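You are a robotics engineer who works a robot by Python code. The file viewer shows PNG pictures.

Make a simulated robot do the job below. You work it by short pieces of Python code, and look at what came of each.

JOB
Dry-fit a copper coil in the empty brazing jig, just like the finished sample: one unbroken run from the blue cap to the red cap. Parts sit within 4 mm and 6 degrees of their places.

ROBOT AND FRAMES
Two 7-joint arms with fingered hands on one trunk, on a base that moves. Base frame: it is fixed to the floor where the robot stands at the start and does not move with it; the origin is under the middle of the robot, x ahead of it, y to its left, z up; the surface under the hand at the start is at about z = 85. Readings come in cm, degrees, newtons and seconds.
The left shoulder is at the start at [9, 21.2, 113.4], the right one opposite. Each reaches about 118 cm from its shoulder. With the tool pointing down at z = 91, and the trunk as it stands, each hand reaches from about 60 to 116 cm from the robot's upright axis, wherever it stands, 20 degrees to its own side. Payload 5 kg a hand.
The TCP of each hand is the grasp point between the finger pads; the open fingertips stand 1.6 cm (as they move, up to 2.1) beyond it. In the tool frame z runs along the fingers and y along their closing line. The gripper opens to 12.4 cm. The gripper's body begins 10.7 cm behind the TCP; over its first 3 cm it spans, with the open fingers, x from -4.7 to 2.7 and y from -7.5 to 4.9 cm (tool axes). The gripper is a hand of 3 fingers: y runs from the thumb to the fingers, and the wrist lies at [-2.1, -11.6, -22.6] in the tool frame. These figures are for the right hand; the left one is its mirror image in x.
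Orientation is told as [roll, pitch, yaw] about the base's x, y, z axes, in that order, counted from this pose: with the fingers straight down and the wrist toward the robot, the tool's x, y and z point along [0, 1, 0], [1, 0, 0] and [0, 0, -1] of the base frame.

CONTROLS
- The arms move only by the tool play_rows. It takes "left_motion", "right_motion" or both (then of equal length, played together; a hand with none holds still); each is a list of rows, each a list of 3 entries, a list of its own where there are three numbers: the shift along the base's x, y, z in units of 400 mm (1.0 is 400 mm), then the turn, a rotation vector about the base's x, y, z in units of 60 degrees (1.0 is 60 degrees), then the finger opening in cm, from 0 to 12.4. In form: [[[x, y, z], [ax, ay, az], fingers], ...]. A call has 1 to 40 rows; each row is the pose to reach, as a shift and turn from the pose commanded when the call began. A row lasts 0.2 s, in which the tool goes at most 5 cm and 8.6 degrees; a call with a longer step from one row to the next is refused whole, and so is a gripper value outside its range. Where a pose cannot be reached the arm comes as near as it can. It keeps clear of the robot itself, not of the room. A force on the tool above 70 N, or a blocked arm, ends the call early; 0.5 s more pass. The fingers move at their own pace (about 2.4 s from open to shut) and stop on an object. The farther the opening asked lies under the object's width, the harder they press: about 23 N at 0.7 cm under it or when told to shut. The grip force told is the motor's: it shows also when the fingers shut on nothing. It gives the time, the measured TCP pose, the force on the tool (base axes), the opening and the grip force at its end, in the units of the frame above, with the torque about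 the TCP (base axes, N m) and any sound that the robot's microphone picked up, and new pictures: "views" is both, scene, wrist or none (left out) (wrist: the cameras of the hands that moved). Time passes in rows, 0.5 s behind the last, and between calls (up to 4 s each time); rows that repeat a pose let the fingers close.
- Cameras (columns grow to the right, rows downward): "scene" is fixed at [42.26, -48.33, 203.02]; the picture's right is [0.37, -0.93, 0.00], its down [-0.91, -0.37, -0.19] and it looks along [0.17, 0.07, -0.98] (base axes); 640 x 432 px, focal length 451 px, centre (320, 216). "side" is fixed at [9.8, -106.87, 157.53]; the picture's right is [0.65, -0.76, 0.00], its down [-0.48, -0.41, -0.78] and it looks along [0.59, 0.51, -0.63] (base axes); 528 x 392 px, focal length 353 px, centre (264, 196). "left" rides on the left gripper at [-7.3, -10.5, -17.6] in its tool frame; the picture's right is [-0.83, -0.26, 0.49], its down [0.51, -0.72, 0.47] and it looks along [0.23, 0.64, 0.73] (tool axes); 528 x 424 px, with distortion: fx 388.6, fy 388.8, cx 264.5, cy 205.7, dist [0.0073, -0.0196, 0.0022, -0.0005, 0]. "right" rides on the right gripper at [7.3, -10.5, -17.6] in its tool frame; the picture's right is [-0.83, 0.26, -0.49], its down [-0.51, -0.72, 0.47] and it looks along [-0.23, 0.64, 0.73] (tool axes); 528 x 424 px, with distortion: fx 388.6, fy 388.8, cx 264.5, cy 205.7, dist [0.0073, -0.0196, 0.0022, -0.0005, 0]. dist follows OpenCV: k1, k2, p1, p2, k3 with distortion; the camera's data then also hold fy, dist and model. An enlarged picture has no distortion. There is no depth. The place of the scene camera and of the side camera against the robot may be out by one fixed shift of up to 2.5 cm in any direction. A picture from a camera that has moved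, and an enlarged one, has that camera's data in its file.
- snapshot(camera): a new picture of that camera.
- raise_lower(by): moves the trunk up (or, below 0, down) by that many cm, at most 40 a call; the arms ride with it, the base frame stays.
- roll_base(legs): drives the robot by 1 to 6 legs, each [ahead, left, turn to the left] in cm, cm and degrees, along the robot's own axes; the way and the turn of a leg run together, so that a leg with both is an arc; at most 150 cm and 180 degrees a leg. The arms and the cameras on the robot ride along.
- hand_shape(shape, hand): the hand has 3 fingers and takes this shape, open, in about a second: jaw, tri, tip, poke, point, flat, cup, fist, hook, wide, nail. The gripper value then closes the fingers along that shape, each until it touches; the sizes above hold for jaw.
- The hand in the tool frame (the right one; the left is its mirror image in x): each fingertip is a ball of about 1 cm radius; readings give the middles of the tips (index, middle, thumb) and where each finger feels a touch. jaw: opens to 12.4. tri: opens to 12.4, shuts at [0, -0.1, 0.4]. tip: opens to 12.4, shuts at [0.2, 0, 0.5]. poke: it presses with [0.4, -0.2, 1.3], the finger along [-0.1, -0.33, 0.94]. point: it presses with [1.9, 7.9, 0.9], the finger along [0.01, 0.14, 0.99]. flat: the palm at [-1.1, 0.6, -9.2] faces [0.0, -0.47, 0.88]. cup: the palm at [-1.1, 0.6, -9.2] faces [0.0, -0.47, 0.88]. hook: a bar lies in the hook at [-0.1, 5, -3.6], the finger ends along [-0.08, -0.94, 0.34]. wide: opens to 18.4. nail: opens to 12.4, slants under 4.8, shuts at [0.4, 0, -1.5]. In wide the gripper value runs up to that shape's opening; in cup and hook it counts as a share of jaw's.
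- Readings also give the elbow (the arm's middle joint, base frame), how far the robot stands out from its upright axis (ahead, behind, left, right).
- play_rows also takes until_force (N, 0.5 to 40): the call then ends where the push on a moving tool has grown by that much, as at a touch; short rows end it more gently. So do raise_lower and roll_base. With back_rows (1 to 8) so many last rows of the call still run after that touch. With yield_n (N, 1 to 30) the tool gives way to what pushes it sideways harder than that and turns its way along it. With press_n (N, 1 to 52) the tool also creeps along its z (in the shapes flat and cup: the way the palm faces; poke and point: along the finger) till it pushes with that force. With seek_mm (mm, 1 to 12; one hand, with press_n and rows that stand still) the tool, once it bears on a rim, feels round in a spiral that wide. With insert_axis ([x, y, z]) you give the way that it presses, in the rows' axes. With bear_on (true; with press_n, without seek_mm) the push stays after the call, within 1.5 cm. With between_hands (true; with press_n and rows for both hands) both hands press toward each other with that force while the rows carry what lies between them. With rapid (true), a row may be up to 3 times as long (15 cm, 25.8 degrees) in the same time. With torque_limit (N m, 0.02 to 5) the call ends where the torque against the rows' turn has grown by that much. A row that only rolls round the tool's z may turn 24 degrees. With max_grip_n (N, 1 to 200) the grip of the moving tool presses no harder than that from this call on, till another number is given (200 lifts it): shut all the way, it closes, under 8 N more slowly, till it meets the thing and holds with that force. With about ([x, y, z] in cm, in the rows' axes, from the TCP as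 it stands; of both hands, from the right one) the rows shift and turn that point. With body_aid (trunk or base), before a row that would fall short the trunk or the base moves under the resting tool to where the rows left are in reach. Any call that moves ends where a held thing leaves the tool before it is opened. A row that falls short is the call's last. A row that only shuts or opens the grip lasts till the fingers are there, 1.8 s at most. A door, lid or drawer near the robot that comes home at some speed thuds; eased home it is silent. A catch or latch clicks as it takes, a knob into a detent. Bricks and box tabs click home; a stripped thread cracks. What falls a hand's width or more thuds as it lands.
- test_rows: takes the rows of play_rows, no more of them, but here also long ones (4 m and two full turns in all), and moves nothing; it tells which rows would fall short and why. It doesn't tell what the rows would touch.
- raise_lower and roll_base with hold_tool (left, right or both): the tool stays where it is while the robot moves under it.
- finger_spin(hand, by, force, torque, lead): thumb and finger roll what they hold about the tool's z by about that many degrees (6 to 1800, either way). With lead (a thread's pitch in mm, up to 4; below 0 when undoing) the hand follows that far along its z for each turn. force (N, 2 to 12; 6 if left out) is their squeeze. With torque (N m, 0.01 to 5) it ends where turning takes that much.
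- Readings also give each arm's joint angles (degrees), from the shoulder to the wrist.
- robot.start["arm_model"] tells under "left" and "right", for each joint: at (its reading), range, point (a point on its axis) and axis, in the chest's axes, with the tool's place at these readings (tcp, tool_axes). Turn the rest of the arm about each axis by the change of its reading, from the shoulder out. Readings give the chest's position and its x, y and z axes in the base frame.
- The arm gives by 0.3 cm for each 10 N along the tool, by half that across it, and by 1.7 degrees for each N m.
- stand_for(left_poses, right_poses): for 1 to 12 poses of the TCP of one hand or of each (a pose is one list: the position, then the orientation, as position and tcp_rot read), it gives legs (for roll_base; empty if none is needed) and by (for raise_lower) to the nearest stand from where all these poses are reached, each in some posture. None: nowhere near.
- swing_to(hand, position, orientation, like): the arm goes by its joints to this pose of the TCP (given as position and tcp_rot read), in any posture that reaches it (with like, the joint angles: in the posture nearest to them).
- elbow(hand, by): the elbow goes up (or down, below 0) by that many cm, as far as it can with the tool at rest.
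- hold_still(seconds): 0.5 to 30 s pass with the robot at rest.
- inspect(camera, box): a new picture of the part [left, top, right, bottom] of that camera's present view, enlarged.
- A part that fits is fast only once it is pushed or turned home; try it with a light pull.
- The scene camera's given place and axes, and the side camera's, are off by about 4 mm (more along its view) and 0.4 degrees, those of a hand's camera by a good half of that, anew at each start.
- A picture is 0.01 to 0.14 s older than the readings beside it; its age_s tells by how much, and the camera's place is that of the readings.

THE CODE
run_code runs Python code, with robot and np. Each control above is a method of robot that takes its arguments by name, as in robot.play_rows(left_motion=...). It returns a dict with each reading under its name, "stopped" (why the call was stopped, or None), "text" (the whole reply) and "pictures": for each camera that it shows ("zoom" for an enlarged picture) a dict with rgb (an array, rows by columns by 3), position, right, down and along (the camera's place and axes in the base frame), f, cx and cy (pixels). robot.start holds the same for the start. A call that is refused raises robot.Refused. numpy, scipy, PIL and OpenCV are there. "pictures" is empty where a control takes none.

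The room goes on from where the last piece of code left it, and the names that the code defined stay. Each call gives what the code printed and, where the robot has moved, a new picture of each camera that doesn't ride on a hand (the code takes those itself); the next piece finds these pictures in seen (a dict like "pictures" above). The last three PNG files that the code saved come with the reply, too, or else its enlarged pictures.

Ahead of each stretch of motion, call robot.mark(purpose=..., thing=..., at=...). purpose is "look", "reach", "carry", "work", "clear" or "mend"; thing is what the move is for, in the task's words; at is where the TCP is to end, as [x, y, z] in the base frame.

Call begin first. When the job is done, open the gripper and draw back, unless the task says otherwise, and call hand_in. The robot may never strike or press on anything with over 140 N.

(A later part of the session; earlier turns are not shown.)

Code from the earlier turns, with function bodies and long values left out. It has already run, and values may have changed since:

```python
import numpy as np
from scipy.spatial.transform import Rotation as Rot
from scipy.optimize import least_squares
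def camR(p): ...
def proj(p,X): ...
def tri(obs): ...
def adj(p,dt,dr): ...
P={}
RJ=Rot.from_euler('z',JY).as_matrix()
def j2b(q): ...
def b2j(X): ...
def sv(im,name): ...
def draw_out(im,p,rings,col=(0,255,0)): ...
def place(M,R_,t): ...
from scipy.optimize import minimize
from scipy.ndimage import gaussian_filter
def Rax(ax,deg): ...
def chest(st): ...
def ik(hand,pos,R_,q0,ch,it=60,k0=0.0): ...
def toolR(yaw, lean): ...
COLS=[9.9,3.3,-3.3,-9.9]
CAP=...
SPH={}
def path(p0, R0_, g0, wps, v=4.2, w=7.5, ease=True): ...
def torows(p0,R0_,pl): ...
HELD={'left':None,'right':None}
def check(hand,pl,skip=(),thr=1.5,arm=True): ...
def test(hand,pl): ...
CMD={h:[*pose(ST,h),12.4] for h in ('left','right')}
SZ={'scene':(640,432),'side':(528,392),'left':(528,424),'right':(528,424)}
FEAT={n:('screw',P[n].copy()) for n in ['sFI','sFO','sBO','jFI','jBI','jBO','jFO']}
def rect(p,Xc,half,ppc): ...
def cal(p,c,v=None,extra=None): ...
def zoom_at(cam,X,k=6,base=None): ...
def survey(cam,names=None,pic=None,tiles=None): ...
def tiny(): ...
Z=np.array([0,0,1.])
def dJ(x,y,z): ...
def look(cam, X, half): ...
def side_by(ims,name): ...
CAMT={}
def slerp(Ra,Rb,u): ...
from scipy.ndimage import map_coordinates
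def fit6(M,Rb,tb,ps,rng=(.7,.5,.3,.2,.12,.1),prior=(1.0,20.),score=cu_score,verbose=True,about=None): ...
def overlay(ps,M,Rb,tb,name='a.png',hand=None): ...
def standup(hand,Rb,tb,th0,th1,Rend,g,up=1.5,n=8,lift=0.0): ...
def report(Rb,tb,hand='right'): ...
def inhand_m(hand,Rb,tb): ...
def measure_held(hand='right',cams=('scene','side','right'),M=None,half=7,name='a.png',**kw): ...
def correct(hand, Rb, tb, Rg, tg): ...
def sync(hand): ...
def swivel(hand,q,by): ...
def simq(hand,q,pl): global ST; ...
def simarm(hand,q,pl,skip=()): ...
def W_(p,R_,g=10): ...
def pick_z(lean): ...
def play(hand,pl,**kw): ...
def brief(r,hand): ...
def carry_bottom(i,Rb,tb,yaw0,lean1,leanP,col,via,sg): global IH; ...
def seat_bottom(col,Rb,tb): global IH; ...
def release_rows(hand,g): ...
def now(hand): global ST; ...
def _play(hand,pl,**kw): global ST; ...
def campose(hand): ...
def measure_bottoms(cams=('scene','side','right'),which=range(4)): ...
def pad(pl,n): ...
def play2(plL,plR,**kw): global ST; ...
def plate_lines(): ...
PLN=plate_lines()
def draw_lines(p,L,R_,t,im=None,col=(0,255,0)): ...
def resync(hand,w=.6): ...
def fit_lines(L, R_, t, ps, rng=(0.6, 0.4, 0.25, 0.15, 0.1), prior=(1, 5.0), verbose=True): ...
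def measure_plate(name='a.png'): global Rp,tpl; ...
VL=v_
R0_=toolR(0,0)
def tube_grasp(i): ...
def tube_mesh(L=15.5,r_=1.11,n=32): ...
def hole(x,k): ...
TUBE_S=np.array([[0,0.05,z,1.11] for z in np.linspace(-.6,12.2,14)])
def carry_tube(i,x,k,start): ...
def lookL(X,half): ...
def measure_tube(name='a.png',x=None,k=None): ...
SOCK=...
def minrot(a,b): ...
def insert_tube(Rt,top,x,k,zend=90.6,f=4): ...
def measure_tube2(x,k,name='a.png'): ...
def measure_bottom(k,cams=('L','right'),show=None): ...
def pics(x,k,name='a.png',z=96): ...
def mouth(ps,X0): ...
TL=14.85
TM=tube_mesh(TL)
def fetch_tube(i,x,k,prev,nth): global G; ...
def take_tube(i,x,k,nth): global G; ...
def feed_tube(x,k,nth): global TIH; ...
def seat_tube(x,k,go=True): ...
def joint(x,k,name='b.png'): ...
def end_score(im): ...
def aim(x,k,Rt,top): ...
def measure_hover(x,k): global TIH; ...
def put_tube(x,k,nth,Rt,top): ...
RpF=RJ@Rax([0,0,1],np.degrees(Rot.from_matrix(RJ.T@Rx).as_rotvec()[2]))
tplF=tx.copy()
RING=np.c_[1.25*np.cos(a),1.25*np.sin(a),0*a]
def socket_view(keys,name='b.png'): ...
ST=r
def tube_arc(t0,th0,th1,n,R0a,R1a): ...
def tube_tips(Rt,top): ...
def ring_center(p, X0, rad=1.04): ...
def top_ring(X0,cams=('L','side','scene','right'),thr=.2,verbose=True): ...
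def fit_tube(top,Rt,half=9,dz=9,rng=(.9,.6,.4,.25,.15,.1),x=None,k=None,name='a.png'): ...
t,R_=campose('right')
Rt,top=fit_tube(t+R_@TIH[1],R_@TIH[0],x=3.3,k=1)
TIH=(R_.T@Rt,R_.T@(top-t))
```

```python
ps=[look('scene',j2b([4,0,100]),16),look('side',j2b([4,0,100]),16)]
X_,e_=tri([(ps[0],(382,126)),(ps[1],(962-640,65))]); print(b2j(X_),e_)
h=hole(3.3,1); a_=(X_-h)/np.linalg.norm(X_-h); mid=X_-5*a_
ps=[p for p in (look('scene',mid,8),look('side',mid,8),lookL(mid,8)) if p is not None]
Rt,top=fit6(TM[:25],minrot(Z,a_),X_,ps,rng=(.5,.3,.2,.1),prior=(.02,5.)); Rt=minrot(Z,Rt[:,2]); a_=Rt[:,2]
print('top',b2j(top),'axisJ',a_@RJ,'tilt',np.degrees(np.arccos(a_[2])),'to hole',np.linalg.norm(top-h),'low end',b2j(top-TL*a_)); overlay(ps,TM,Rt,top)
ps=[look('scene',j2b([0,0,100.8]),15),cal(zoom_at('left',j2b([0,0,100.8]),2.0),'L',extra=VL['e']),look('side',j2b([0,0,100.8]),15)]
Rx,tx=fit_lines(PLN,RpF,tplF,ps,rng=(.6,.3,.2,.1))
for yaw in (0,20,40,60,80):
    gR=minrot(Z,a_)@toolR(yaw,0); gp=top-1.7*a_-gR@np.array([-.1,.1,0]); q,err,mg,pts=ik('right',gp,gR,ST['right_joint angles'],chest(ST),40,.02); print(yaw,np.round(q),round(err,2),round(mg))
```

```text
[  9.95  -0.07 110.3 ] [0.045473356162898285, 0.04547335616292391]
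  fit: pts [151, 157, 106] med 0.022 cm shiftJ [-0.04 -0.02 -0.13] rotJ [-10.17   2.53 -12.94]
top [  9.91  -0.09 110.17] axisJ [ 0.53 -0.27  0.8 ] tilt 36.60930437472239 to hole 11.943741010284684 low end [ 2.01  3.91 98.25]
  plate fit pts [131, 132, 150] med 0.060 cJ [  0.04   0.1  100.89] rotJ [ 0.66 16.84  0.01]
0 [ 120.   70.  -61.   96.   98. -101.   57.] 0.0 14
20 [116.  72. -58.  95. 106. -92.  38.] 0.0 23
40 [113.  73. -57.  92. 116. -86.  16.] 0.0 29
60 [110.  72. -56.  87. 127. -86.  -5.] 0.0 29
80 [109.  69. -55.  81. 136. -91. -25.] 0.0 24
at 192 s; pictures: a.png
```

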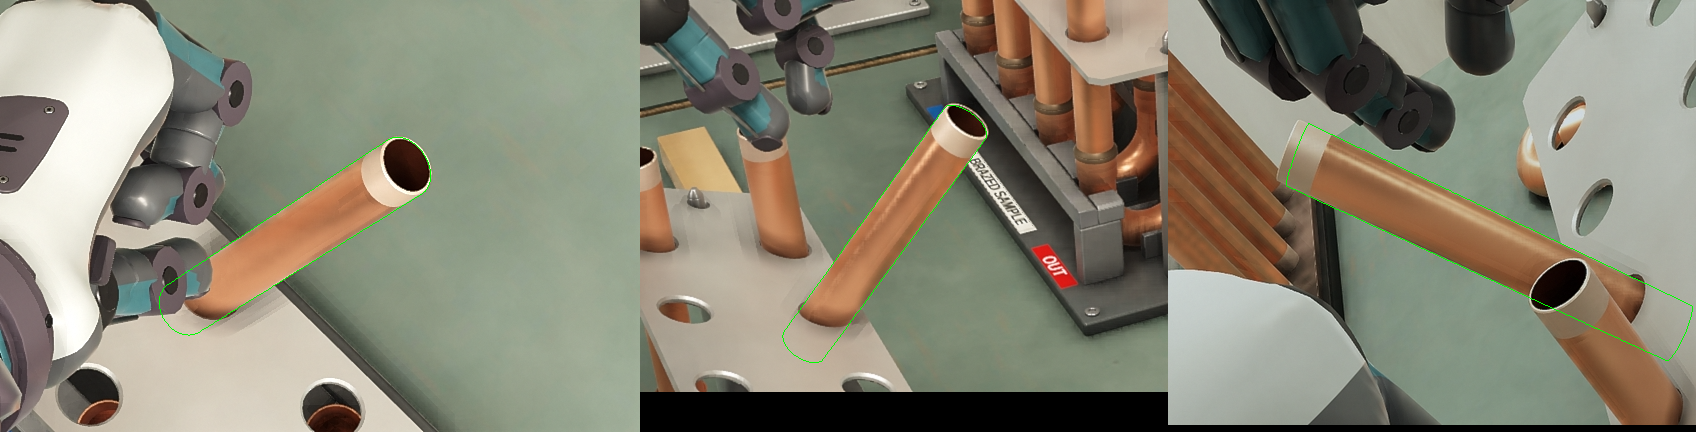

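```python
top=(top+X_)/2; JT=(Rt.copy(),top.copy())
SPH['jam']=np.array([[*b2j(top-z*a_),1.11] for z in np.linspace(.6,12,12)])
gR=minrot(Z,a_)@toolR(20,0); gp=top-1.8*a_-gR@np.array([-.05,.12,0])
robot.mark(purpose='mend',thing='grip the third copper tube, jammed at a slant in the plate',at=gp.tolist())
r=robot.hand_shape(shape='tri',hand='right'); ST=r; CMD['right'][2]=12.0; t,R_,_=CMD['right']
pl=path(t,R_,12,[(t+dJ(2,0,6),slerp(R_,gR,.35),8),(gp+7*a_,gR,5),(gp+2.5*a_,gR,4.8)],v=3,w=6)+[(gp+1.2*a_,gR,4.8),(gp+.3*a_,gR,4.8),(gp,gR,4.8)]
check('right',pl); simarm('right',ST['right_joint angles'],pl); tr=test('right',pl); assert 'every row is in reach' in tr['text']
r=play('right',pl); tiny()
```

```text
rows 16 near: {'jam': (1.2, 'row15', 'hand2')} joint margin 15 q [118.  72. -60.  95. 106. -91.  37.]
  arm clearance (np.float64(14.5), 'plate', 15) margin 15 q [118.  72. -60.  95. 106. -91.  37.] elbow [-19. -38. 113.]
  test: every row is in reach
right fingertips at the last pose, as now bent (base frame): [[69.2, -40.3, 106.1], [68.9, -42.5, 105.0], [56.4, -42.3, 111.6]]
 t=196.3 posJ=[  8.74   0.52 108.73] F=[-0.63 -0.05  0.3 ] T=[ 0.02 -0.03  0.01] gap=4.87 grip=0.0 q=[113, 72, -55, 95, 105, -93, 38] elbow=[-19. -38. 112.] back=29.0
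   errJ [-0.12  0.12 -0.13] rot [-0.32  0.11  0.31]
at 196 s; pictures: scene, side
```

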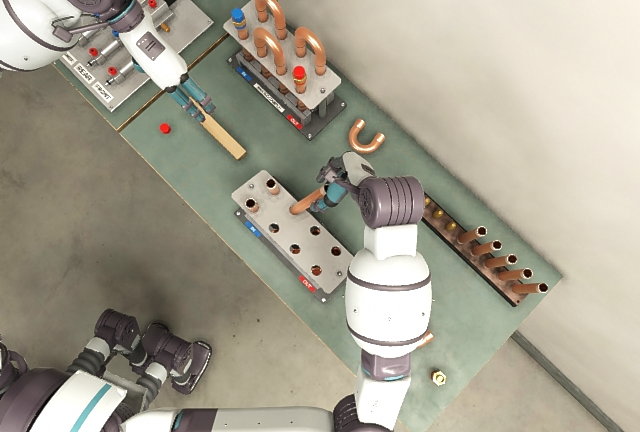

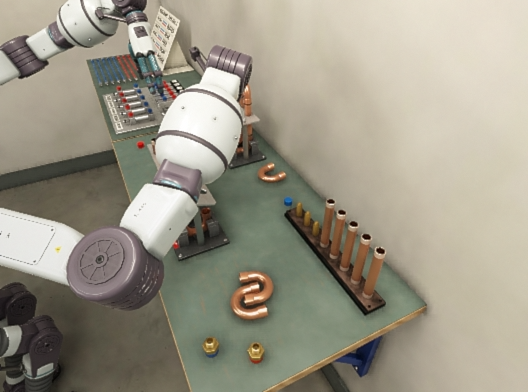

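```python
t,R_=campose('right'); print('tube top in tool',R_.T@(top-t),ST['right_fingertips'])
ps=[p for p in (lookL(top-3*a_,6),look('side',top-3*a_,6),look('right',top-3*a_,6)) if p is not None]; overlay(ps,TM,Rt,top,hand='right')
```

```text
tube top in tool [-0.11 -0.02 -1.96] [[1.14, 3.39, 0.57], [-1.37, 3.4, 0.4], [0.04, -3.52, 0.35]]
at 196 s; pictures: a.png
```

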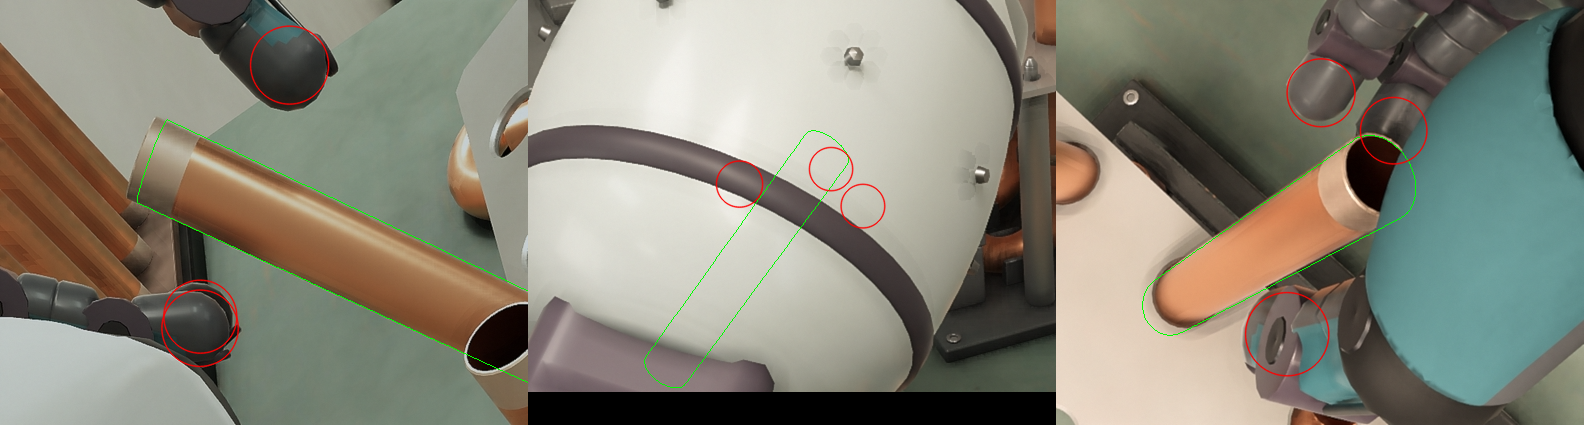

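```python
t,R_,_=CMD['right']; G=.7
r=play('right',[(t,R_,3.0),(t,R_,G),(t,R_,G),(t,R_,G)],max_grip_n=14); assert 1.0<r['right_finger_gap']<2.0
del SPH['jam']
piv0=top-12.2*a_; piv1=hole(3.3,1)-.2*Z; dRf=minrot(a_,Z); pl=[]
for u in np.arange(1,13)/12:
    u=u*u*(3-2*u)*.5+u*.5; dR=slerp(np.eye(3),dRf,u); pl.append((piv0+(piv1-piv0)*min(1,u*1.6)+dR@(t-piv0),dR@R_,G))
check('right',pl)
r=play('right',pl,until_force=6); tiny()
```

```text
t=198.7 posJ=[  8.72   0.56 108.74] F=[-1.02  0.87  0.7 ] T=[ 0.05 -0.07 -0.01] gap=1.52 grip=9.5 q=[113, 72, -55, 95, 105, -93, 38] elbow=[-19. -38. 112.] back=29.0
   ['right_touch: [[0.6, 0.96, 0.45], [-0.85, 0.91, 0.52], [-0.16, -0.88, 0.3]]']
   errJ [-0.15  0.16 -0.12] rot [-0.28  0.02  0.31]
 rows 12 near: {} joint margin 20 q [120.  75. -57. 124.  77. -91.  48.]
 t=202.2 posJ=[  3.02   3.47 111.1 ] F=[-0.01  0.54 -2.2 ] T=[ 0.03  0.   -0.02] gap=1.41 grip=14.1 q=[118, 75, -54, 124, 77, -92, 48] elbow=[-20. -39. 114.] back=29.0
   ['right_touch: [[0.64, 0.97, 0.36], [-0.8, 0.89, 0.38], [-0.09, -0.91, 0.29]]']
   errJ [-0.05  0.08 -0.02] rot [-0.16  0.15 -0.01]
at 202 s; pictures: scene, side
```

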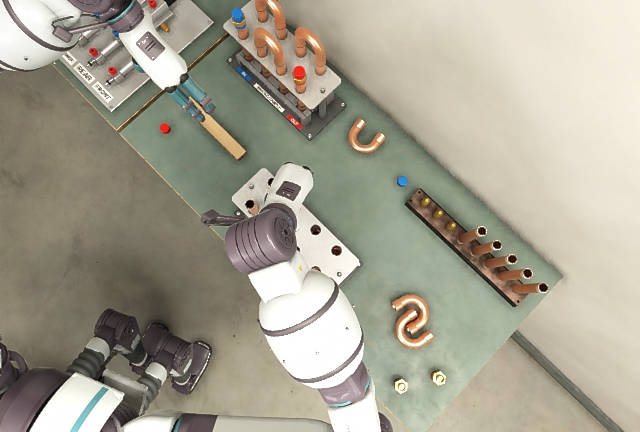

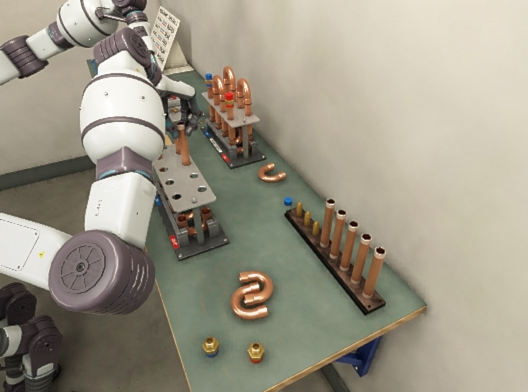

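```python
def refit_plate():
    global RpF,tplF
    ps=[look('scene',j2b([0,0,100.8]),15),cal(zoom_at('left',j2b([0,0,100.8]),2.0),'L',extra=VL['e'])]
    Rx,tx=fit_lines(PLN,RpF,tplF,ps,rng=(.5,.3,.2,.1)); RpF=RJ@Rax([0,0,1],np.degrees(Rot.from_matrix(RJ.T@Rx).as_rotvec()[2])); tplF=tx.copy(); tplF[2]=100.92
refit_plate()
t,R_=campose('right'); top=t+R_@[-.12,.2,-2.1]; X_=top_ring(top); top=top if X_ is None else X_
mid=top-6*Z; ps=[p for p in (lookL(mid,8),look('side',mid,8),look('right',mid,7)) if p is not None]
Rt,top=fit6(TM[:26],np.eye(3),top,ps,rng=(.6,.4,.25,.15,.1),prior=(.005,6.)); Rt=minrot(Z,Rt[:,2]); print('top',b2j(top),'bottom',b2j(top-TL*Rt[:,2]),'hole',b2j(hole(3.3,1)))
ims=[]
for p in ps:
    im=draw_lines(p,PLN,RpF,tplF,col=(0,0,255)); draw_out(im,p,place(TM,Rt,top)); ims.append(im)
side_by(ims,'a.png')
```

```text
plate fit pts [135, 152] med 0.048 cJ [ -0.12  -0.04 100.98] rotJ [ 0.   -0.01  0.21]
  ring [  3.16   3.37 113.22] [0.17 0.09 0.15] ['L 0.45', 'side 0.45', 'scene 0.13', 'right 0.27']
  fit: pts [106, 114, 100] med 0.024 cm shiftJ [-0.02 -0.01 -0.13] rotJ [0.06 0.52 7.41]
top [  3.24   3.44 113.01] bottom [ 3.1   3.45 98.16] hole [  3.17   3.27 100.92]
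at 202 s; pictures: a.png
```

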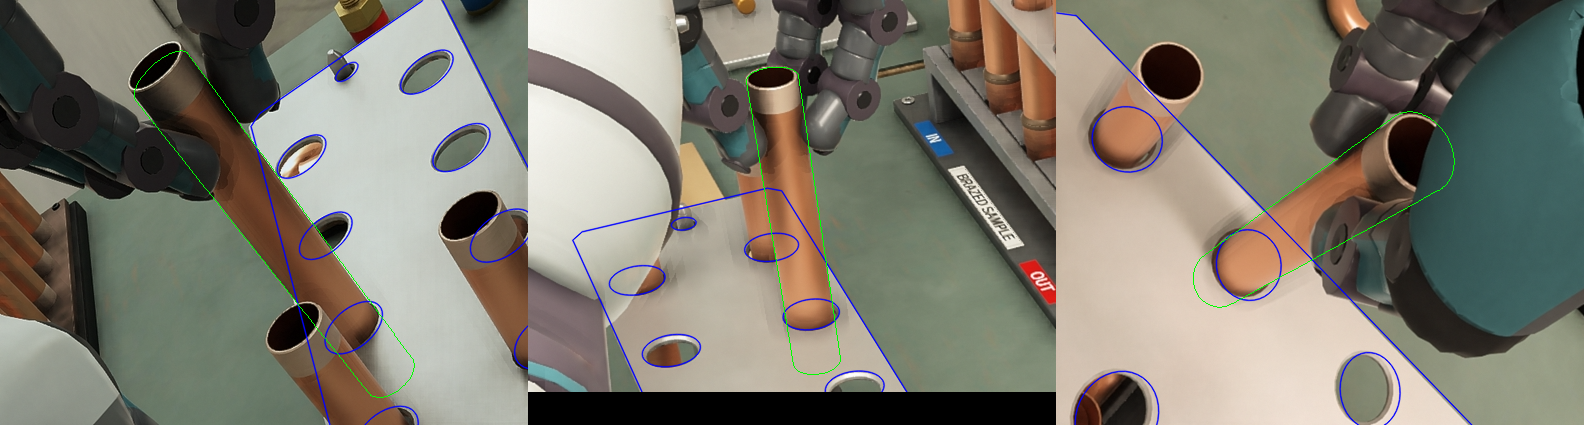

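```python
def reg(cam,verbose=True):
    v=survey(cam); ns=list(v['obs'])
    if len(ns)<2: return np.zeros(6)
    def res(e):
        r_=[(proj(cal(v['obs'][n][0],cam,extra=e),P[n])[0]-v['obs'][n][1])/v['obs'][n][0]['f']/.0005 for n in ns]
        return np.concatenate(r_+[e/[.1,.1,.1,.12,.12,.12]])
    so=least_squares(res,np.zeros(6),loss='soft_l1')
    if verbose: print('  reg',cam,ns,'e',so.x[:3]@RJ,so.x[3:]@RJ,'rms before %.1f after %.1f'%(np.sqrt((res(np.zeros(6))[:-6]**2).mean()),np.sqrt((so.fun[:-6]**2).mean())))
    return so.x
VL=dict(e=reg('left')); er=reg('right'); print((campose('left')[0]-CMD['left'][0])@RJ)
refit_plate()
t,R_=campose('right'); top=t+R_@[-.12,.2,-2.1]; X_=top_ring(top); top=top if X_ is None else X_
mid=top-6*Z; ps=[p for p in (lookL(mid,8),look('side',mid,8),look('right',mid,7)) if p is not None]
Rt,top=fit6(TM[:26],np.eye(3),top,ps,rng=(.6,.4,.25,.15,.1),prior=(.005,6.)); Rt=minrot(Z,Rt[:,2]); print('top',b2j(top),'bottom',b2j(top-TL*Rt[:,2]),'hole',b2j(hole(3.3,1)))
ims=[]
for p in ps:
    im=draw_lines(p,PLN,RpF,tplF,col=(0,0,255)); draw_out(im,p,place(TM,Rt,top)); ims.append(im)
side_by(ims,'a.png')
```

```text
reg left ['jFI', 'jBI', 'jFO', 't3', 't4', 'jIN', 'jOUT'] e [-0.   -0.02 -0.1 ] [ 0.1   0.12 -0.08] rms before 6.7 after 2.8
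  reg right ['sFI', 'sFO', 'sBO', 'sIN', 'sOUT'] e [ 0.02 -0.05 -0.02] [-0.17 -0.04  0.01] rms before 5.9 after 0.3
[ 0.04 -0.04  0.18]
  plate fit pts [134, 137] med 0.012 cJ [ -0.12  -0.   100.86] rotJ [ 0.1  -0.06  0.14]
  ring [  3.13   3.39 113.16] [0.09 0.08 0.08] ['L 0.45', 'side 0.45', 'scene 0.13', 'right 0.27']
  fit: pts [109, 113, 87] med 0.020 cm shiftJ [ 0.02  0.   -0.1 ] rotJ [0.17 0.11 6.06]
top [  3.15   3.4  113.06] bottom [ 3.12  3.44 98.21] hole [  3.17   3.31 100.92]
at 202 s; pictures: a.png
```

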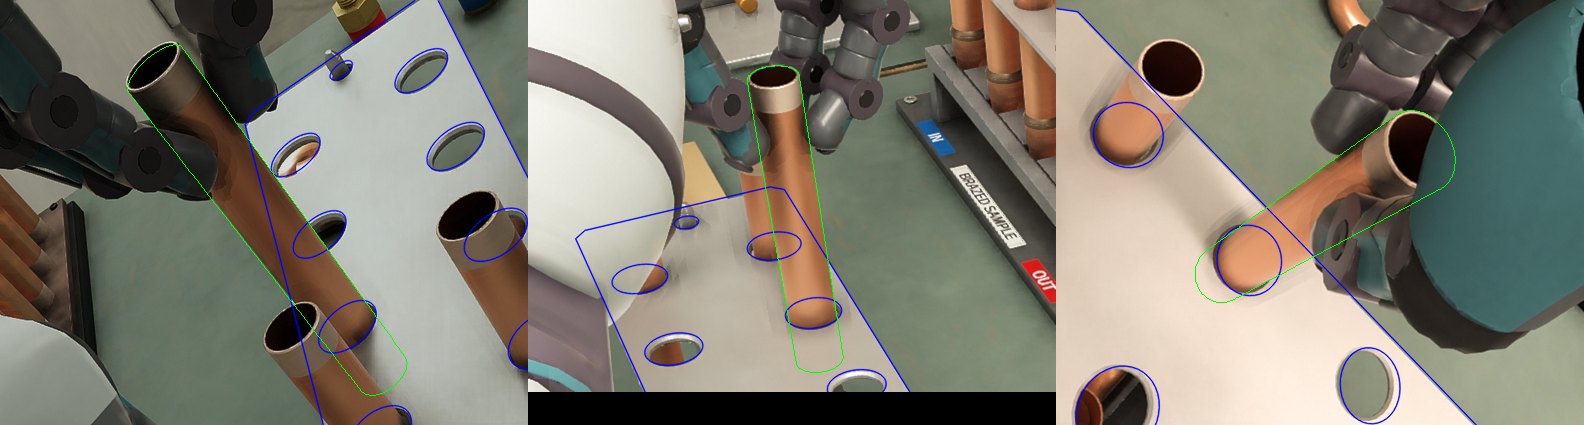

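```python
def reg(cam,verbose=True):
    v=survey(cam); ns=list(v['obs'])
    if len(ns)<2: return np.zeros(6)
    def res(e):
        r_=[(proj(cal(v['obs'][n][0],cam,extra=e),P[n])[0]-v['obs'][n][1])/v['obs'][n][0]['f']/.0005 for n in ns]
        return np.concatenate(r_+[e/[.1,.1,.1,.12,.12,.12]])
    so=least_squares(res,least_squares(res,np.zeros(6),loss='soft_l1').x,loss='cauchy')
    if verbose: print('  reg',cam,{n:round(float(np.hypot(*so.fun[2*i:2*i+2])),1) for i,n in enumerate(ns)},'e',so.x[:3]@RJ,so.x[3:]@RJ)
    return so.x
ER=np.zeros(6)
def look(cam,X,half):
    base=robot.snapshot(camera=cam)['pictures'][cam]; d=np.linalg.norm(np.array(X)-base['position'])
    z=zoom_at(cam,X,float(np.clip(SZ[cam][1]/(2*half*base['f']/d),1.01,6)),base)
    return None if z is None else cal(z,cam,extra={'right':ER,'left':VL['e']}.get(cam))
def regall(v=False):
    global ER
    VL['e']=reg('left',v); ER=reg('right',v)
def handpose():
    p=robot.snapshot(camera='right')['pictures']['right']; p=adj(p,ER[:3],np.radians(ER[3:])); R_=camR(p).T@CAMT['right'][0].T
    return np.array(p['position'])-R_@CAMT['right'][1],R_
regall(True); refit_plate()
t,R_=handpose(); top=t+R_@[-.12,.2,-2.1]; X_=top_ring(top); top=top if X_ is None else X_
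ps=[p for p in (lookL(mid,8),look('side',mid,8),look('right',mid,7)) if p is not None]
Rt,top=fit6(TM[:26],np.eye(3),top,ps,rng=(.6,.4,.25,.15,.1),prior=(.003,6.)); Rt=minrot(Z,Rt[:,2]); print('top',b2j(top),'bottom',b2j(top-TL*Rt[:,2]),'hole',b2j(hole(3.3,1)))
TIH=(R_.T@Rt,R_.T@(top-t))
def finish_tube(x,k):
    regall(); t,R_=handpose(); Rt,top=R_@TIH[0],t+R_@TIH[1]; X_=top_ring(top)
    if X_ is not None and np.linalg.norm(X_-top)<.3: top=top+(X_-top)*.5
    at,bot=aim(x,k,Rt,top); print('  at pause: top',b2j(top),'bottom',b2j(bot),'socket',SOCK[(x,k)])
    p=look('right',top-6*Z,7); im=p['rgb'].copy(); draw_out(im,p,place(TM,Rt,top)); draw_lines(p,[RING],RJ,j2b([*SOCK[(x,k)],93.2]),im,(0,255,255)); sv(im,'c.png')
    t,R_=CMD['right'][:2]; pl=path(t,R_,G,[at(bot[2]-.3)],v=.25,w=1.0,ease=False); pl+=path(*pl[-1],[at(90.9)],v=.3,ease=False)
    r=play('right',pl,until_force=4); t,R_=campose('right'); zb=(t+R_@TIH[1])[2]-TL; print('  tube bottom z ~ %.2f'%zb); pics(x,k,'b.png'); return zb
at,bot=aim(3.3,1,Rt,top); t,R_=CMD['right'][:2]
pl=path(t,R_,G,[at(bot[2]-1.2)],v=.6,w=1,ease=False); pl+=path(*pl[-1],[at(94.1)],v=.8,ease=False)
robot.mark(purpose='work',thing='feed the third copper tube into its socket',at=(hole(3.3,1)+3.8*Z).tolist())
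r=play('right',pl,until_force=4)
if not r['stopped']: zb=finish_tube(3.3,1)
```

```text
reg left {'jFI': 11.1, 'jBI': 0.4, 'jFO': 0.4, 't3': 0.4, 't4': 0.1, 'jIN': 0.3, 'jOUT': 0.4} e [-0.02 -0.04 -0.08] [ 0.11  0.13 -0.06]
  reg right {'sFI': 0.4, 'sFO': 0.6, 'sBO': 0.1, 'sIN': 0.6, 'sOUT': 0.6} e [ 0.01 -0.03 -0.02] [-0.19 -0.05  0.  ]
  plate fit pts [134, 139] med 0.013 cJ [ -0.12  -0.01 100.87] rotJ [ 0.12 -0.09  0.15]
  ring [  3.14   3.34 113.18] [0.06 0.05 0.05] ['L 0.45', 'side 0.45', 'scene 0.13', 'right 0.27']
  fit: pts [105, 118, 95] med 0.022 cm shiftJ [ 0.   -0.   -0.08] rotJ [-0.08  0.12  0.31]
top [  3.14   3.34 113.1 ] bottom [ 3.11  3.32 98.25] hole [  3.17   3.3  100.92]
 t=204.5 posJ=[  2.82   3.36 106.94] F=[ 0.96 -0.46 -0.3 ] T=[-0.02 -0.03  0.01] gap=1.4 grip=13.8 q=[116, 77, -57, 126, 74, -87, 49] elbow=[-22. -41. 113.] back=29.0
   ['right_touch: [[0.6, 0.85, 0.36], [-0.83, 0.88, 0.34], [-0.13, -0.93, 0.29]]']
   errJ [-0.26 -0.05 -0.03] rot [-0.22  0.31 -0.01]
  ring [  3.02   3.27 108.97] [0.05 0.04 0.05] ['L 0.45', 'side 0.45', 'scene 0.12', 'right 0.27']
  at pause: top [  3.02   3.27 108.94] bottom [ 3.16  3.26 94.08] socket (3.32, 3.35)
 t=207.3 posJ=[  3.13   3.56 104.53] F=[-0.48 -1.18  0.6 ] T=[-0.01  0.01  0.  ] gap=1.4 grip=14.4 q=[113, 78, -58, 127, 72, -84, 50] elbow=[-23. -41. 112.] back=29.0
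   ['right_touch: [[0.57, 0.88, 0.32], [-0.83, 1.02, 0.4], [-0.09, -0.9, 0.34]]', "stopped in row 12 (right hand): the force on the tool changed by as much as was asked; the commanded pose now lies on the row's line, as far along as the tool got"]
   errJ [-0.12  0.08  0.74] rot [ 0.03 -0.09 -0.01]
  tube bottom z ~ 91.68
at 207 s; pictures: scene, side, c.png, b.png
```

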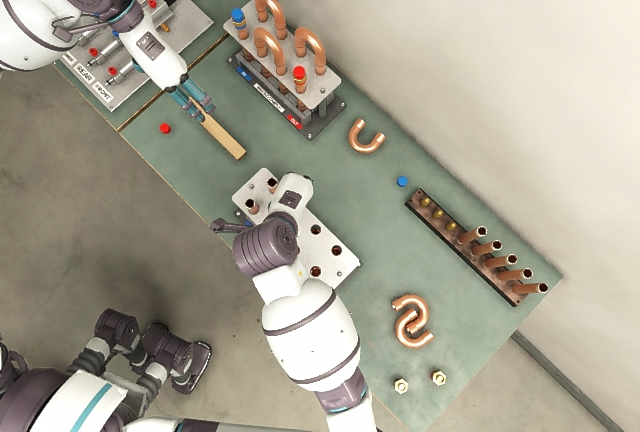

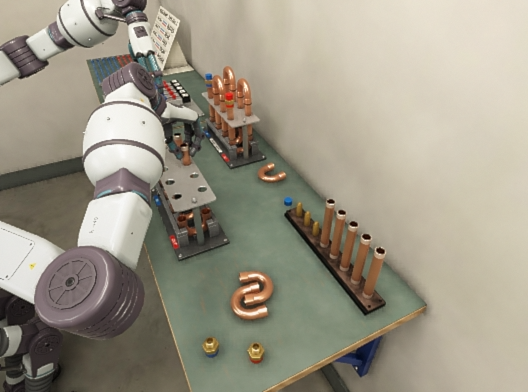

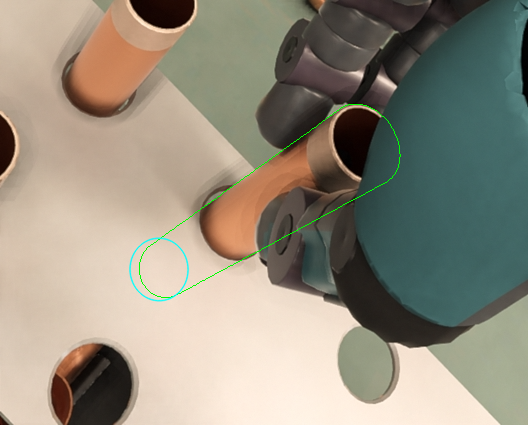

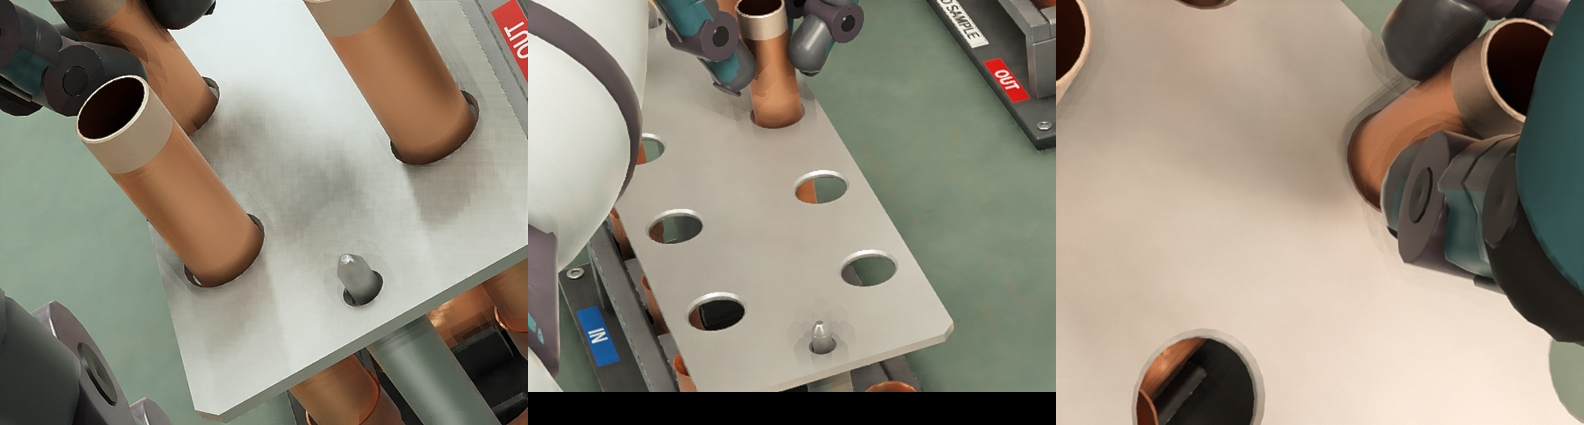

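```python
def find_socket(x,k,z=93.2):
    p=look('scene',j2b([x,COLS[k],96]),2.5); X0=j2b([*SOCK[(x,k)],z]); g=gaussian_filter(p['rgb'].astype(np.float32),(.7,.7,0))[...,0]
    a=np.linspace(0,2*np.pi,180,endpoint=False); C=np.c_[np.cos(a),np.sin(a),0*a]; h=hole(x,k); o=np.array(p['position'])
    def sc(d):
        Xc=X0+dJ(d[0],d[1],0); W=Xc+1.25*C; Wp=W+(o-W)*((100.7-z)/(o[2]-z)); vis=np.linalg.norm((Wp-h)[:,:2],axis=1)<1.0
        if vis.sum()<20: return 0
        f=lambda r_: map_coordinates(g,proj(p,Xc+r_*C[vis]).T[::-1],order=1); return np.mean((2*f(1.25)-f(1.12)-f(1.38))/(f(1.25)+20))
    best=max((sc((u,v)),u,v) for u in np.arange(-.45,.46,.03) for v in np.arange(-.3,.31,.03))
    new=(round(SOCK[(x,k)][0]+best[1],2),round(SOCK[(x,k)][1]+best[2],2)); print('  socket',(x,k),SOCK[(x,k)],'->',new,'q %.2f'%best[0])
    if best[0]>.2: SOCK[(x,k)]=(float(new[0]),float(new[1]))
def tube_grasp(i): return P['t%d'%i]-1.85*Z-R0_@np.array([-.05,.12,0])
def take_tube(i,x,k,nth):
    global G
    regall(); refit_plate(); find_socket(x,k,93.2 if x>0 else 93.35); socket_view([(x,k)])
    X_=top_ring(P['t%d'%i],cams=('L','side','right'))
    if X_ is not None and np.linalg.norm(X_-P['t%d'%i])<.5: P['t%d'%i]=(P['t%d'%i]+X_)/2
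    gp=tube_grasp(i); t,R_=handpose(); CMD['right'][0]=CMD['right'][0]+(t-CMD['right'][0])*.8; G=.7
    r=play('right',[(gp,R0_,3.0),(gp,R0_,G),(gp,R0_,G),(gp,R0_,G)],max_grip_n=14)
    assert 1.0<r['right_finger_gap']<2.0 and r['right_grip_force']>6
    HELD['right']=TUBE_S; CAP.pop('t%d'%i); FEAT.pop('t%d'%i)
    hv=hole(x,k)+(13.05+1.3)*Z-R0_@np.array([-.12,.2,0]); a=gp+8.5*Z; c=hv+(dJ(7,-3,1.8) if x>0 else dJ(3.5,-7,1.8)); b=(a+c)/2; b[2]=114
    pl=[(gp+z*Z,R0_,G) for z in (.4,1.3,2.8)]; pl+=path(*pl[-1],[(a,R0_,G),(b,R0_,G),(c,R0_,G)],v=2.9,ease=False)
    pl+=path(*pl[-1],[(hv+.9*Z,R0_,G)],v=2.2,ease=False)+[(hv+.3*Z,R0_,G),(hv,R0_,G)]
    check('right',pl[3:],thr=1.0,skip=('rack',)); simarm('right',ST['right_joint angles'],pl); tr=robot.test_rows(right_motion=torows(*CMD['right'][:2],pl)); assert 'every row is in reach' in tr['text'],tr['text']
    robot.mark(purpose='carry',thing=nth+' copper tube into the jig',at=(hole(x,k)+3.8*Z).tolist())
    play('right',pl); tiny()
def put_tube(x,k,nth):
    global TIH
    regall(); t,R_=handpose(); Rt,top=fit_tube(t+R_@[-.12,.2,-1.85],R_@R0_.T,x=x,k=k); TIH=(R_.T@Rt,R_.T@(top-t))
    assert abs(top[2]-TL-102.3)<.7
    at,bot=aim(x,k,Rt,top); t,R_=CMD['right'][:2]; d=hole(x,k)-at(100.9)[0]-(bot-t); d=dJ(*np.clip((hole(x,k)-j2b([*SOCK[(x,k)],100.9]))@RJ*[1,1,0],-.3,.3))*.25
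    def at2(z): p,Rq,g=at(z); return p+d,Rq,g
    pl=path(t,R_,G,[at2(bot[2]-.6)],v=.35,w=1.0,ease=False); pl+=path(*pl[-1],[at2(100.2)],v=.4,ease=False)
    for z,v in ((94.8,1.5),(94.1,.7)): pl+=path(*pl[-1],[at(z)],v=v,ease=False)
    robot.mark(purpose='work',thing='feed the '+nth+' copper tube through the plate into its socket',at=(hole(x,k)+3.8*Z).tolist())
    r=play('right',pl,until_force=3)
    if r['stopped']: pics(x,k,'b.png',z=101); return None
    return finish_tube(x,k)
fetch_tube(3,-3.3,1,(3.3,1),'fourth')
```

```text
rows 19 near: {} joint margin 14 q [109.  81. -60.  78.  72. -69.  20.]
  arm clearance (np.float64(14.6), 'plate', 0) margin 14 q [109.  81. -60.  78.  72. -69.  20.] elbow [-24. -43. 112.]
 t=213.1 posJ=[ 28.74 -29.56 100.08] F=[-0.1  0.5  0.7] T=[ 0.02 -0.04 -0.01] gap=4.45 grip=0.1 q=[109, 81, -59, 79, 72, -70, 20] elbow=[-24. -43. 112.] back=29.0
   errJ [-0.13  0.05  0.05] rot [-0.2   0.2  -0.21]
at 213 s; pictures: scene, side
```

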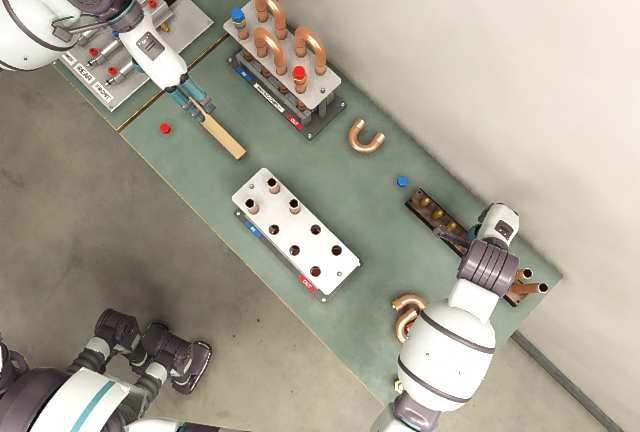

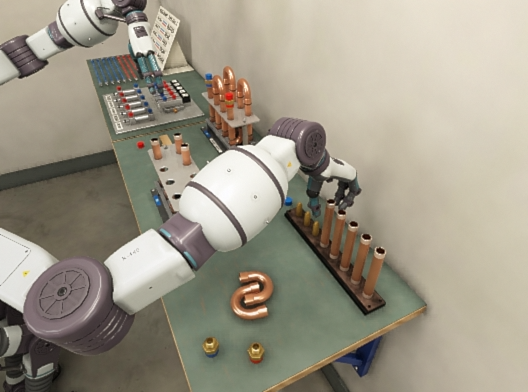

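```python
take_tube(3,-3.3,1,'fourth')
```

```text
plate fit pts [209, 171] med 0.017 cJ [ -0.06   0.11 100.93] rotJ [ 0.19 -0.21  0.  ]
  socket (-3.3, 1) (-3.31, 3.35) -> (np.float64(-3.28), np.float64(3.32)) q 0.96
  ring [ 28.96 -29.69 101.89] [0.   0.01 0.  ] ['L 0.45', 'side 0.45', 'right 0.29']
 t=214.7 posJ=[ 28.84 -29.59  99.92] F=[ 1.57 -0.64 -0.7 ] T=[-0.01 -0.02 -0.03] gap=1.36 grip=9.7 q=[109, 80, -60, 78, 72, -70, 20] elbow=[-24. -43. 112.] back=29.0
   ['right_touch: [[0.56, 0.94, 0.54], [-0.84, 0.94, 0.37], [0.02, -0.94, 0.26]]']
   errJ [-0.01  0.03 -0.11] rot [-0.2   0.2  -0.21]
 rows 22 near: {} joint margin 3 q [ 130.   71.  -58.  130.   78. -111.   73.]
  arm clearance (np.float64(18.9), 'plate', 0) margin 3 q [ 130.   71.  -58.  130.   78. -111.   73.] elbow [-18. -37. 117.]
 t=220.2 posJ=[ -3.57   3.68 114.99] F=[-0.63 -0.05 -1.3 ] T=[0.01 0.02 0.  ] gap=1.32 grip=14.1 q=[129, 70, -57, 130, 78, -111, 74] elbow=[-19. -37. 116.] back=29.0
   ['right_touch: [[0.67, 0.96, 0.38], [-0.78, 1.09, 0.34], [0.02, -0.83, 0.36]]']
   errJ [-0.01  0.15 -0.28] rot [-0.2   0.2  -0.21]
at 220 s; pictures: scene, side, b.png
```

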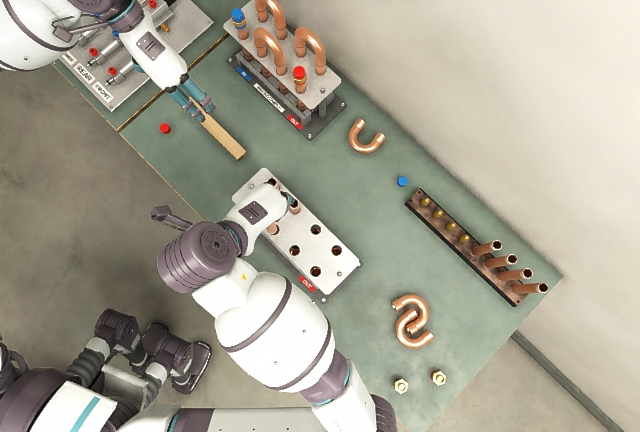

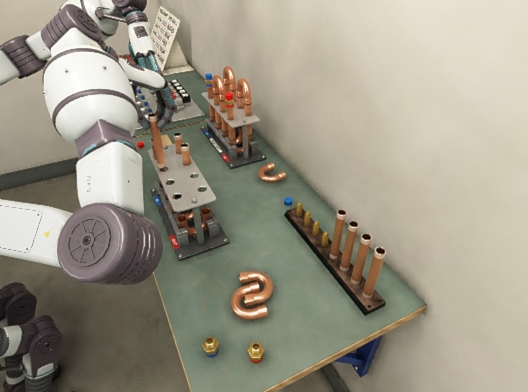

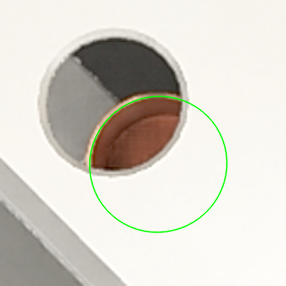

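```python
zb=put_tube(-3.3,1,'fourth')
```

```text
ring [ -3.24   3.48 116.88] [0.01 0.01] ['side 0.45', 'scene 0.13', 'right 0.27']
  whole: top [ -3.25   3.42 116.71] (grip says [ -3.28   3.45 116.71] ) bottom [ -3.62   3.53 101.86]  end alone [ -3.6    3.5  101.88] hole [-3.36  3.41] socket (-3.28, 3.32)
 t=224.1 posJ=[ -3.6    3.38 107.47] F=[-0.12  0.28 -0.7 ] T=[ 0.04 -0.03  0.  ] gap=1.53 grip=14.4 q=[121, 75, -59, 136, 71, -104, 76] elbow=[-21. -40. 114.] back=29.0
   ['right_touch: [[0.81, 0.96, 0.4], [-0.98, 1.01, 0.3], [0.05, -0.73, 0.25]]']
   errJ [-0.01 -0.09 -0.02] rot [ 0.05  0.15 -0.22]
  ring [ -3.39   3.23 109.55] [0.06 0.04 0.05] ['L 0.45', 'side 0.45', 'scene 0.13', 'right 0.26']
  at pause: top [ -3.39   3.24 109.42] bottom [-3.38  3.25 94.57] socket (-3.28, 3.32)
 t=226.4 posJ=[ -3.5    3.47 105.96] F=[0.79 0.44 1.4 ] T=[-0.03  0.03  0.  ] gap=1.52 grip=14.0 q=[120, 75, -60, 137, 69, -103, 77] elbow=[-21. -40. 114.] back=29.0
   ['right_touch: [[0.65, 0.9, 0.4], [-0.89, 0.98, 0.41], [-0.14, -0.74, 0.29]]', "stopped in row 9 (right hand): the force on the tool changed by as much as was asked; the commanded pose now lies on the row's line, as far along as the tool got"]
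   errJ [ 0.01 -0.11  2.14] rot [-0.01  0.13 -0.23]
  tube bottom z ~ 92.77
at 226 s; pictures: scene, side, a.png, c.png, b.png
```

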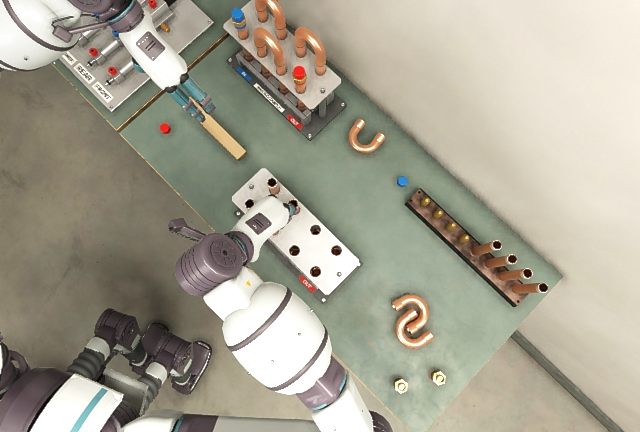

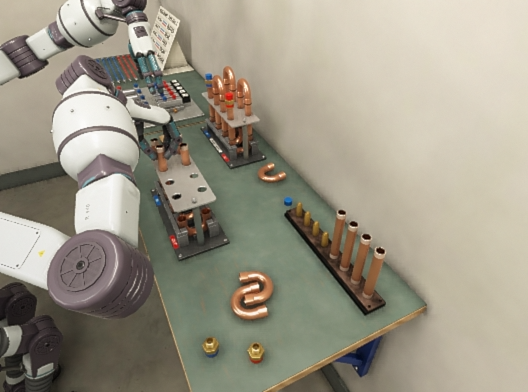

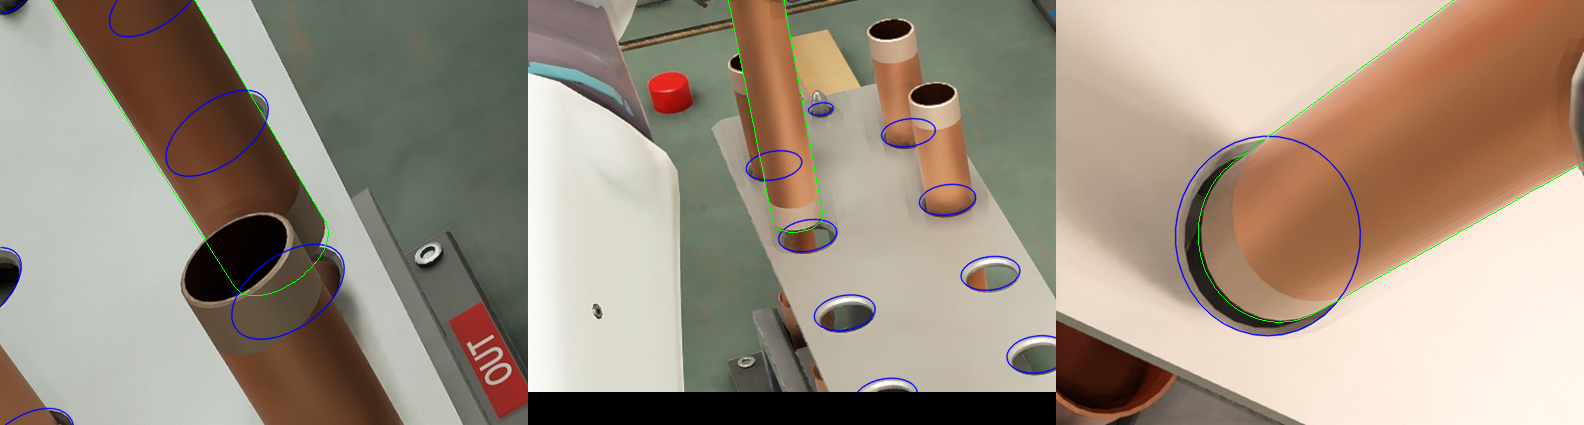

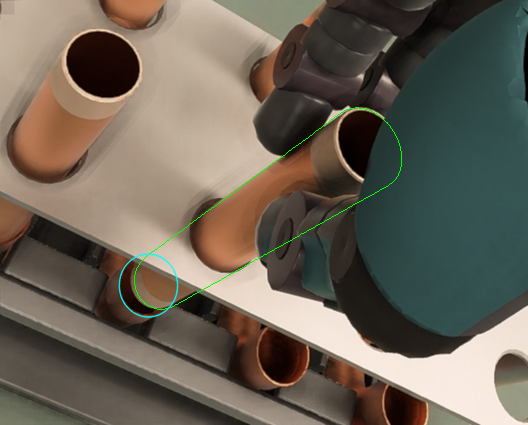

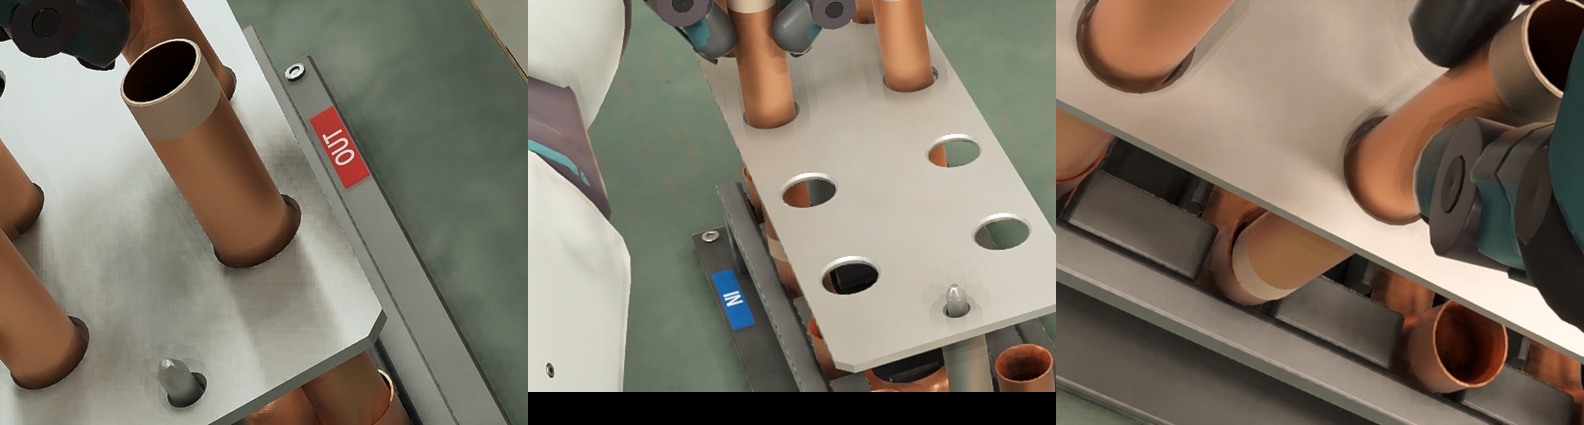

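```python
regall(); c=j2b([-3.3,3.3,93.2]); ims=[]
for p in (look('right',c,2.2),look('side',c,2.2)):
    p['rgb']=np.clip(255*(p['rgb']/255.)**.7,0,255).astype(np.uint8); im=draw_lines(p,[RING],RJ,j2b([*SOCK[(-3.3,1)],93.2]),col=(0,255,255))
    draw_lines(p,[np.array([[0,0,0],[1,0,0.]])],RJ,c,im,(255,0,0)); draw_lines(p,[np.array([[0,0,0],[0,1,0.]])],RJ,c,im,(0,255,0)); ims.append(im)
side_by(ims,'a.png'); t,R_=handpose(); print(b2j(t)); top_ring(t+R_@TIH[1])
```

```text
[ -3.46   3.48 105.87]
  ring [ -3.17   3.31 108.03] [0.06 0.04 0.05] ['L 0.45', 'side 0.44', 'scene 0.13', 'right 0.26']
at 226 s; pictures: a.png
```

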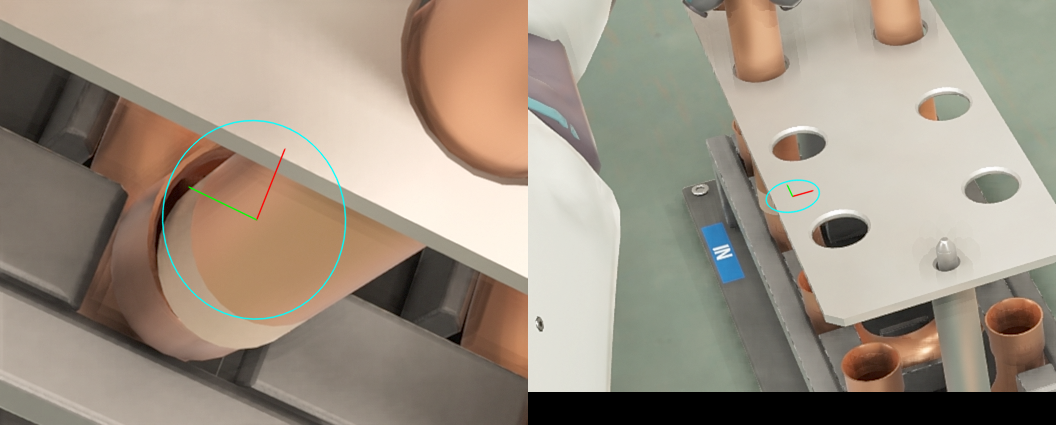

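```python
robot.mark(purpose='mend',thing='line the fourth copper tube up with its socket',at=j2b([-3.6,3.4,106.6]).tolist())
t,R_=CMD['right'][:2]; dR=Rax(RJ[:,1],-1.8); piv=hole(-3.3,1); t1=piv+dR@(t-piv)+.65*Z
r=play('right',[(t+.5*Z,R_,G),(t1,dR@R_,G)])
def tube_at_pause(x,k):
    regall(); t,R_=handpose(); Rt0,top0=R_@TIH[0],t+R_@TIH[1]; X_=top_ring(top0); top=top0 if X_ is None or np.linalg.norm(X_-top0)>.5 else X_
    mid=top-4*Z; c=j2b([x,COLS[k],94]); ps=[p for p in (lookL(mid,5),look('side',mid,5),look('right',mid,4.5)) if p is not None]; M=TM[:16]
    if x<0: ps[-1]=look('right',top-8*Z,6); M=TM
    Rt,top=fit6(M,Rt0,top,ps,rng=(.35,.25,.15,.1),prior=(.002,2.),verbose=False); Rt=minrot(Z,Rt[:,2])
    b0=top0-TL*Rt0[:,2]; b1=top-TL*Rt[:,2]; print('  pause: top',b2j(top),'bottom by fit',b2j(b1),'by grip',b2j(b0),'socket',SOCK[(x,k)],'hole',b2j(hole(x,k))[:2])
    ims=[]
    for p in ps:
        im=p['rgb'].copy(); draw_out(im,p,place(TM,Rt,top)); draw_lines(p,[RING],RJ,j2b([*SOCK[(x,k)],93.2]),im,(0,255,255)); ims.append(im)
    side_by(ims,'c.png'); return Rt,top,b0,b1
Rt,top,b0,b1=tube_at_pause(-3.3,1)
p=look('right',j2b([-3.3,3.3,93.2]),2.2); p['rgb']=np.clip(255*(p['rgb']/255.)**.7,0,255).astype(np.uint8); im=draw_lines(p,[RING],RJ,j2b([*SOCK[(-3.3,1)],93.2]),col=(0,255,255)); draw_out(im,p,place(TM,Rt,top)); sv(im,'a.png')
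```

```text
t=227.2 posJ=[ -3.7    3.49 106.47] F=[ 0.78  0.22 -0.6 ] T=[ 0.05  0.02 -0.01] gap=1.52 grip=14.0 q=[120, 76, -60, 138, 68, -103, 77] elbow=[-21. -40. 114.] back=29.1
   ['right_touch: [[0.55, 0.9, 0.42], [-0.88, 1.17, 0.4], [-0.04, -0.75, 0.28]]']
   errJ [-0.02 -0.1  -0.13] rot [-0.11  0.13 -0.14]
  ring [ -3.5   3.2 108.5] [0.05 0.03 0.05] ['L 0.45', 'side 0.45', 'scene 0.11', 'right 0.26']
  pause: top [ -3.5    3.2  108.42] bottom by fit [-3.35  3.22 93.57] by grip [-2.99  3.2  93.41] socket (-3.28, 3.32) hole [-3.36  3.41]
at 227 s; pictures: scene, side, c.png, a.png
```

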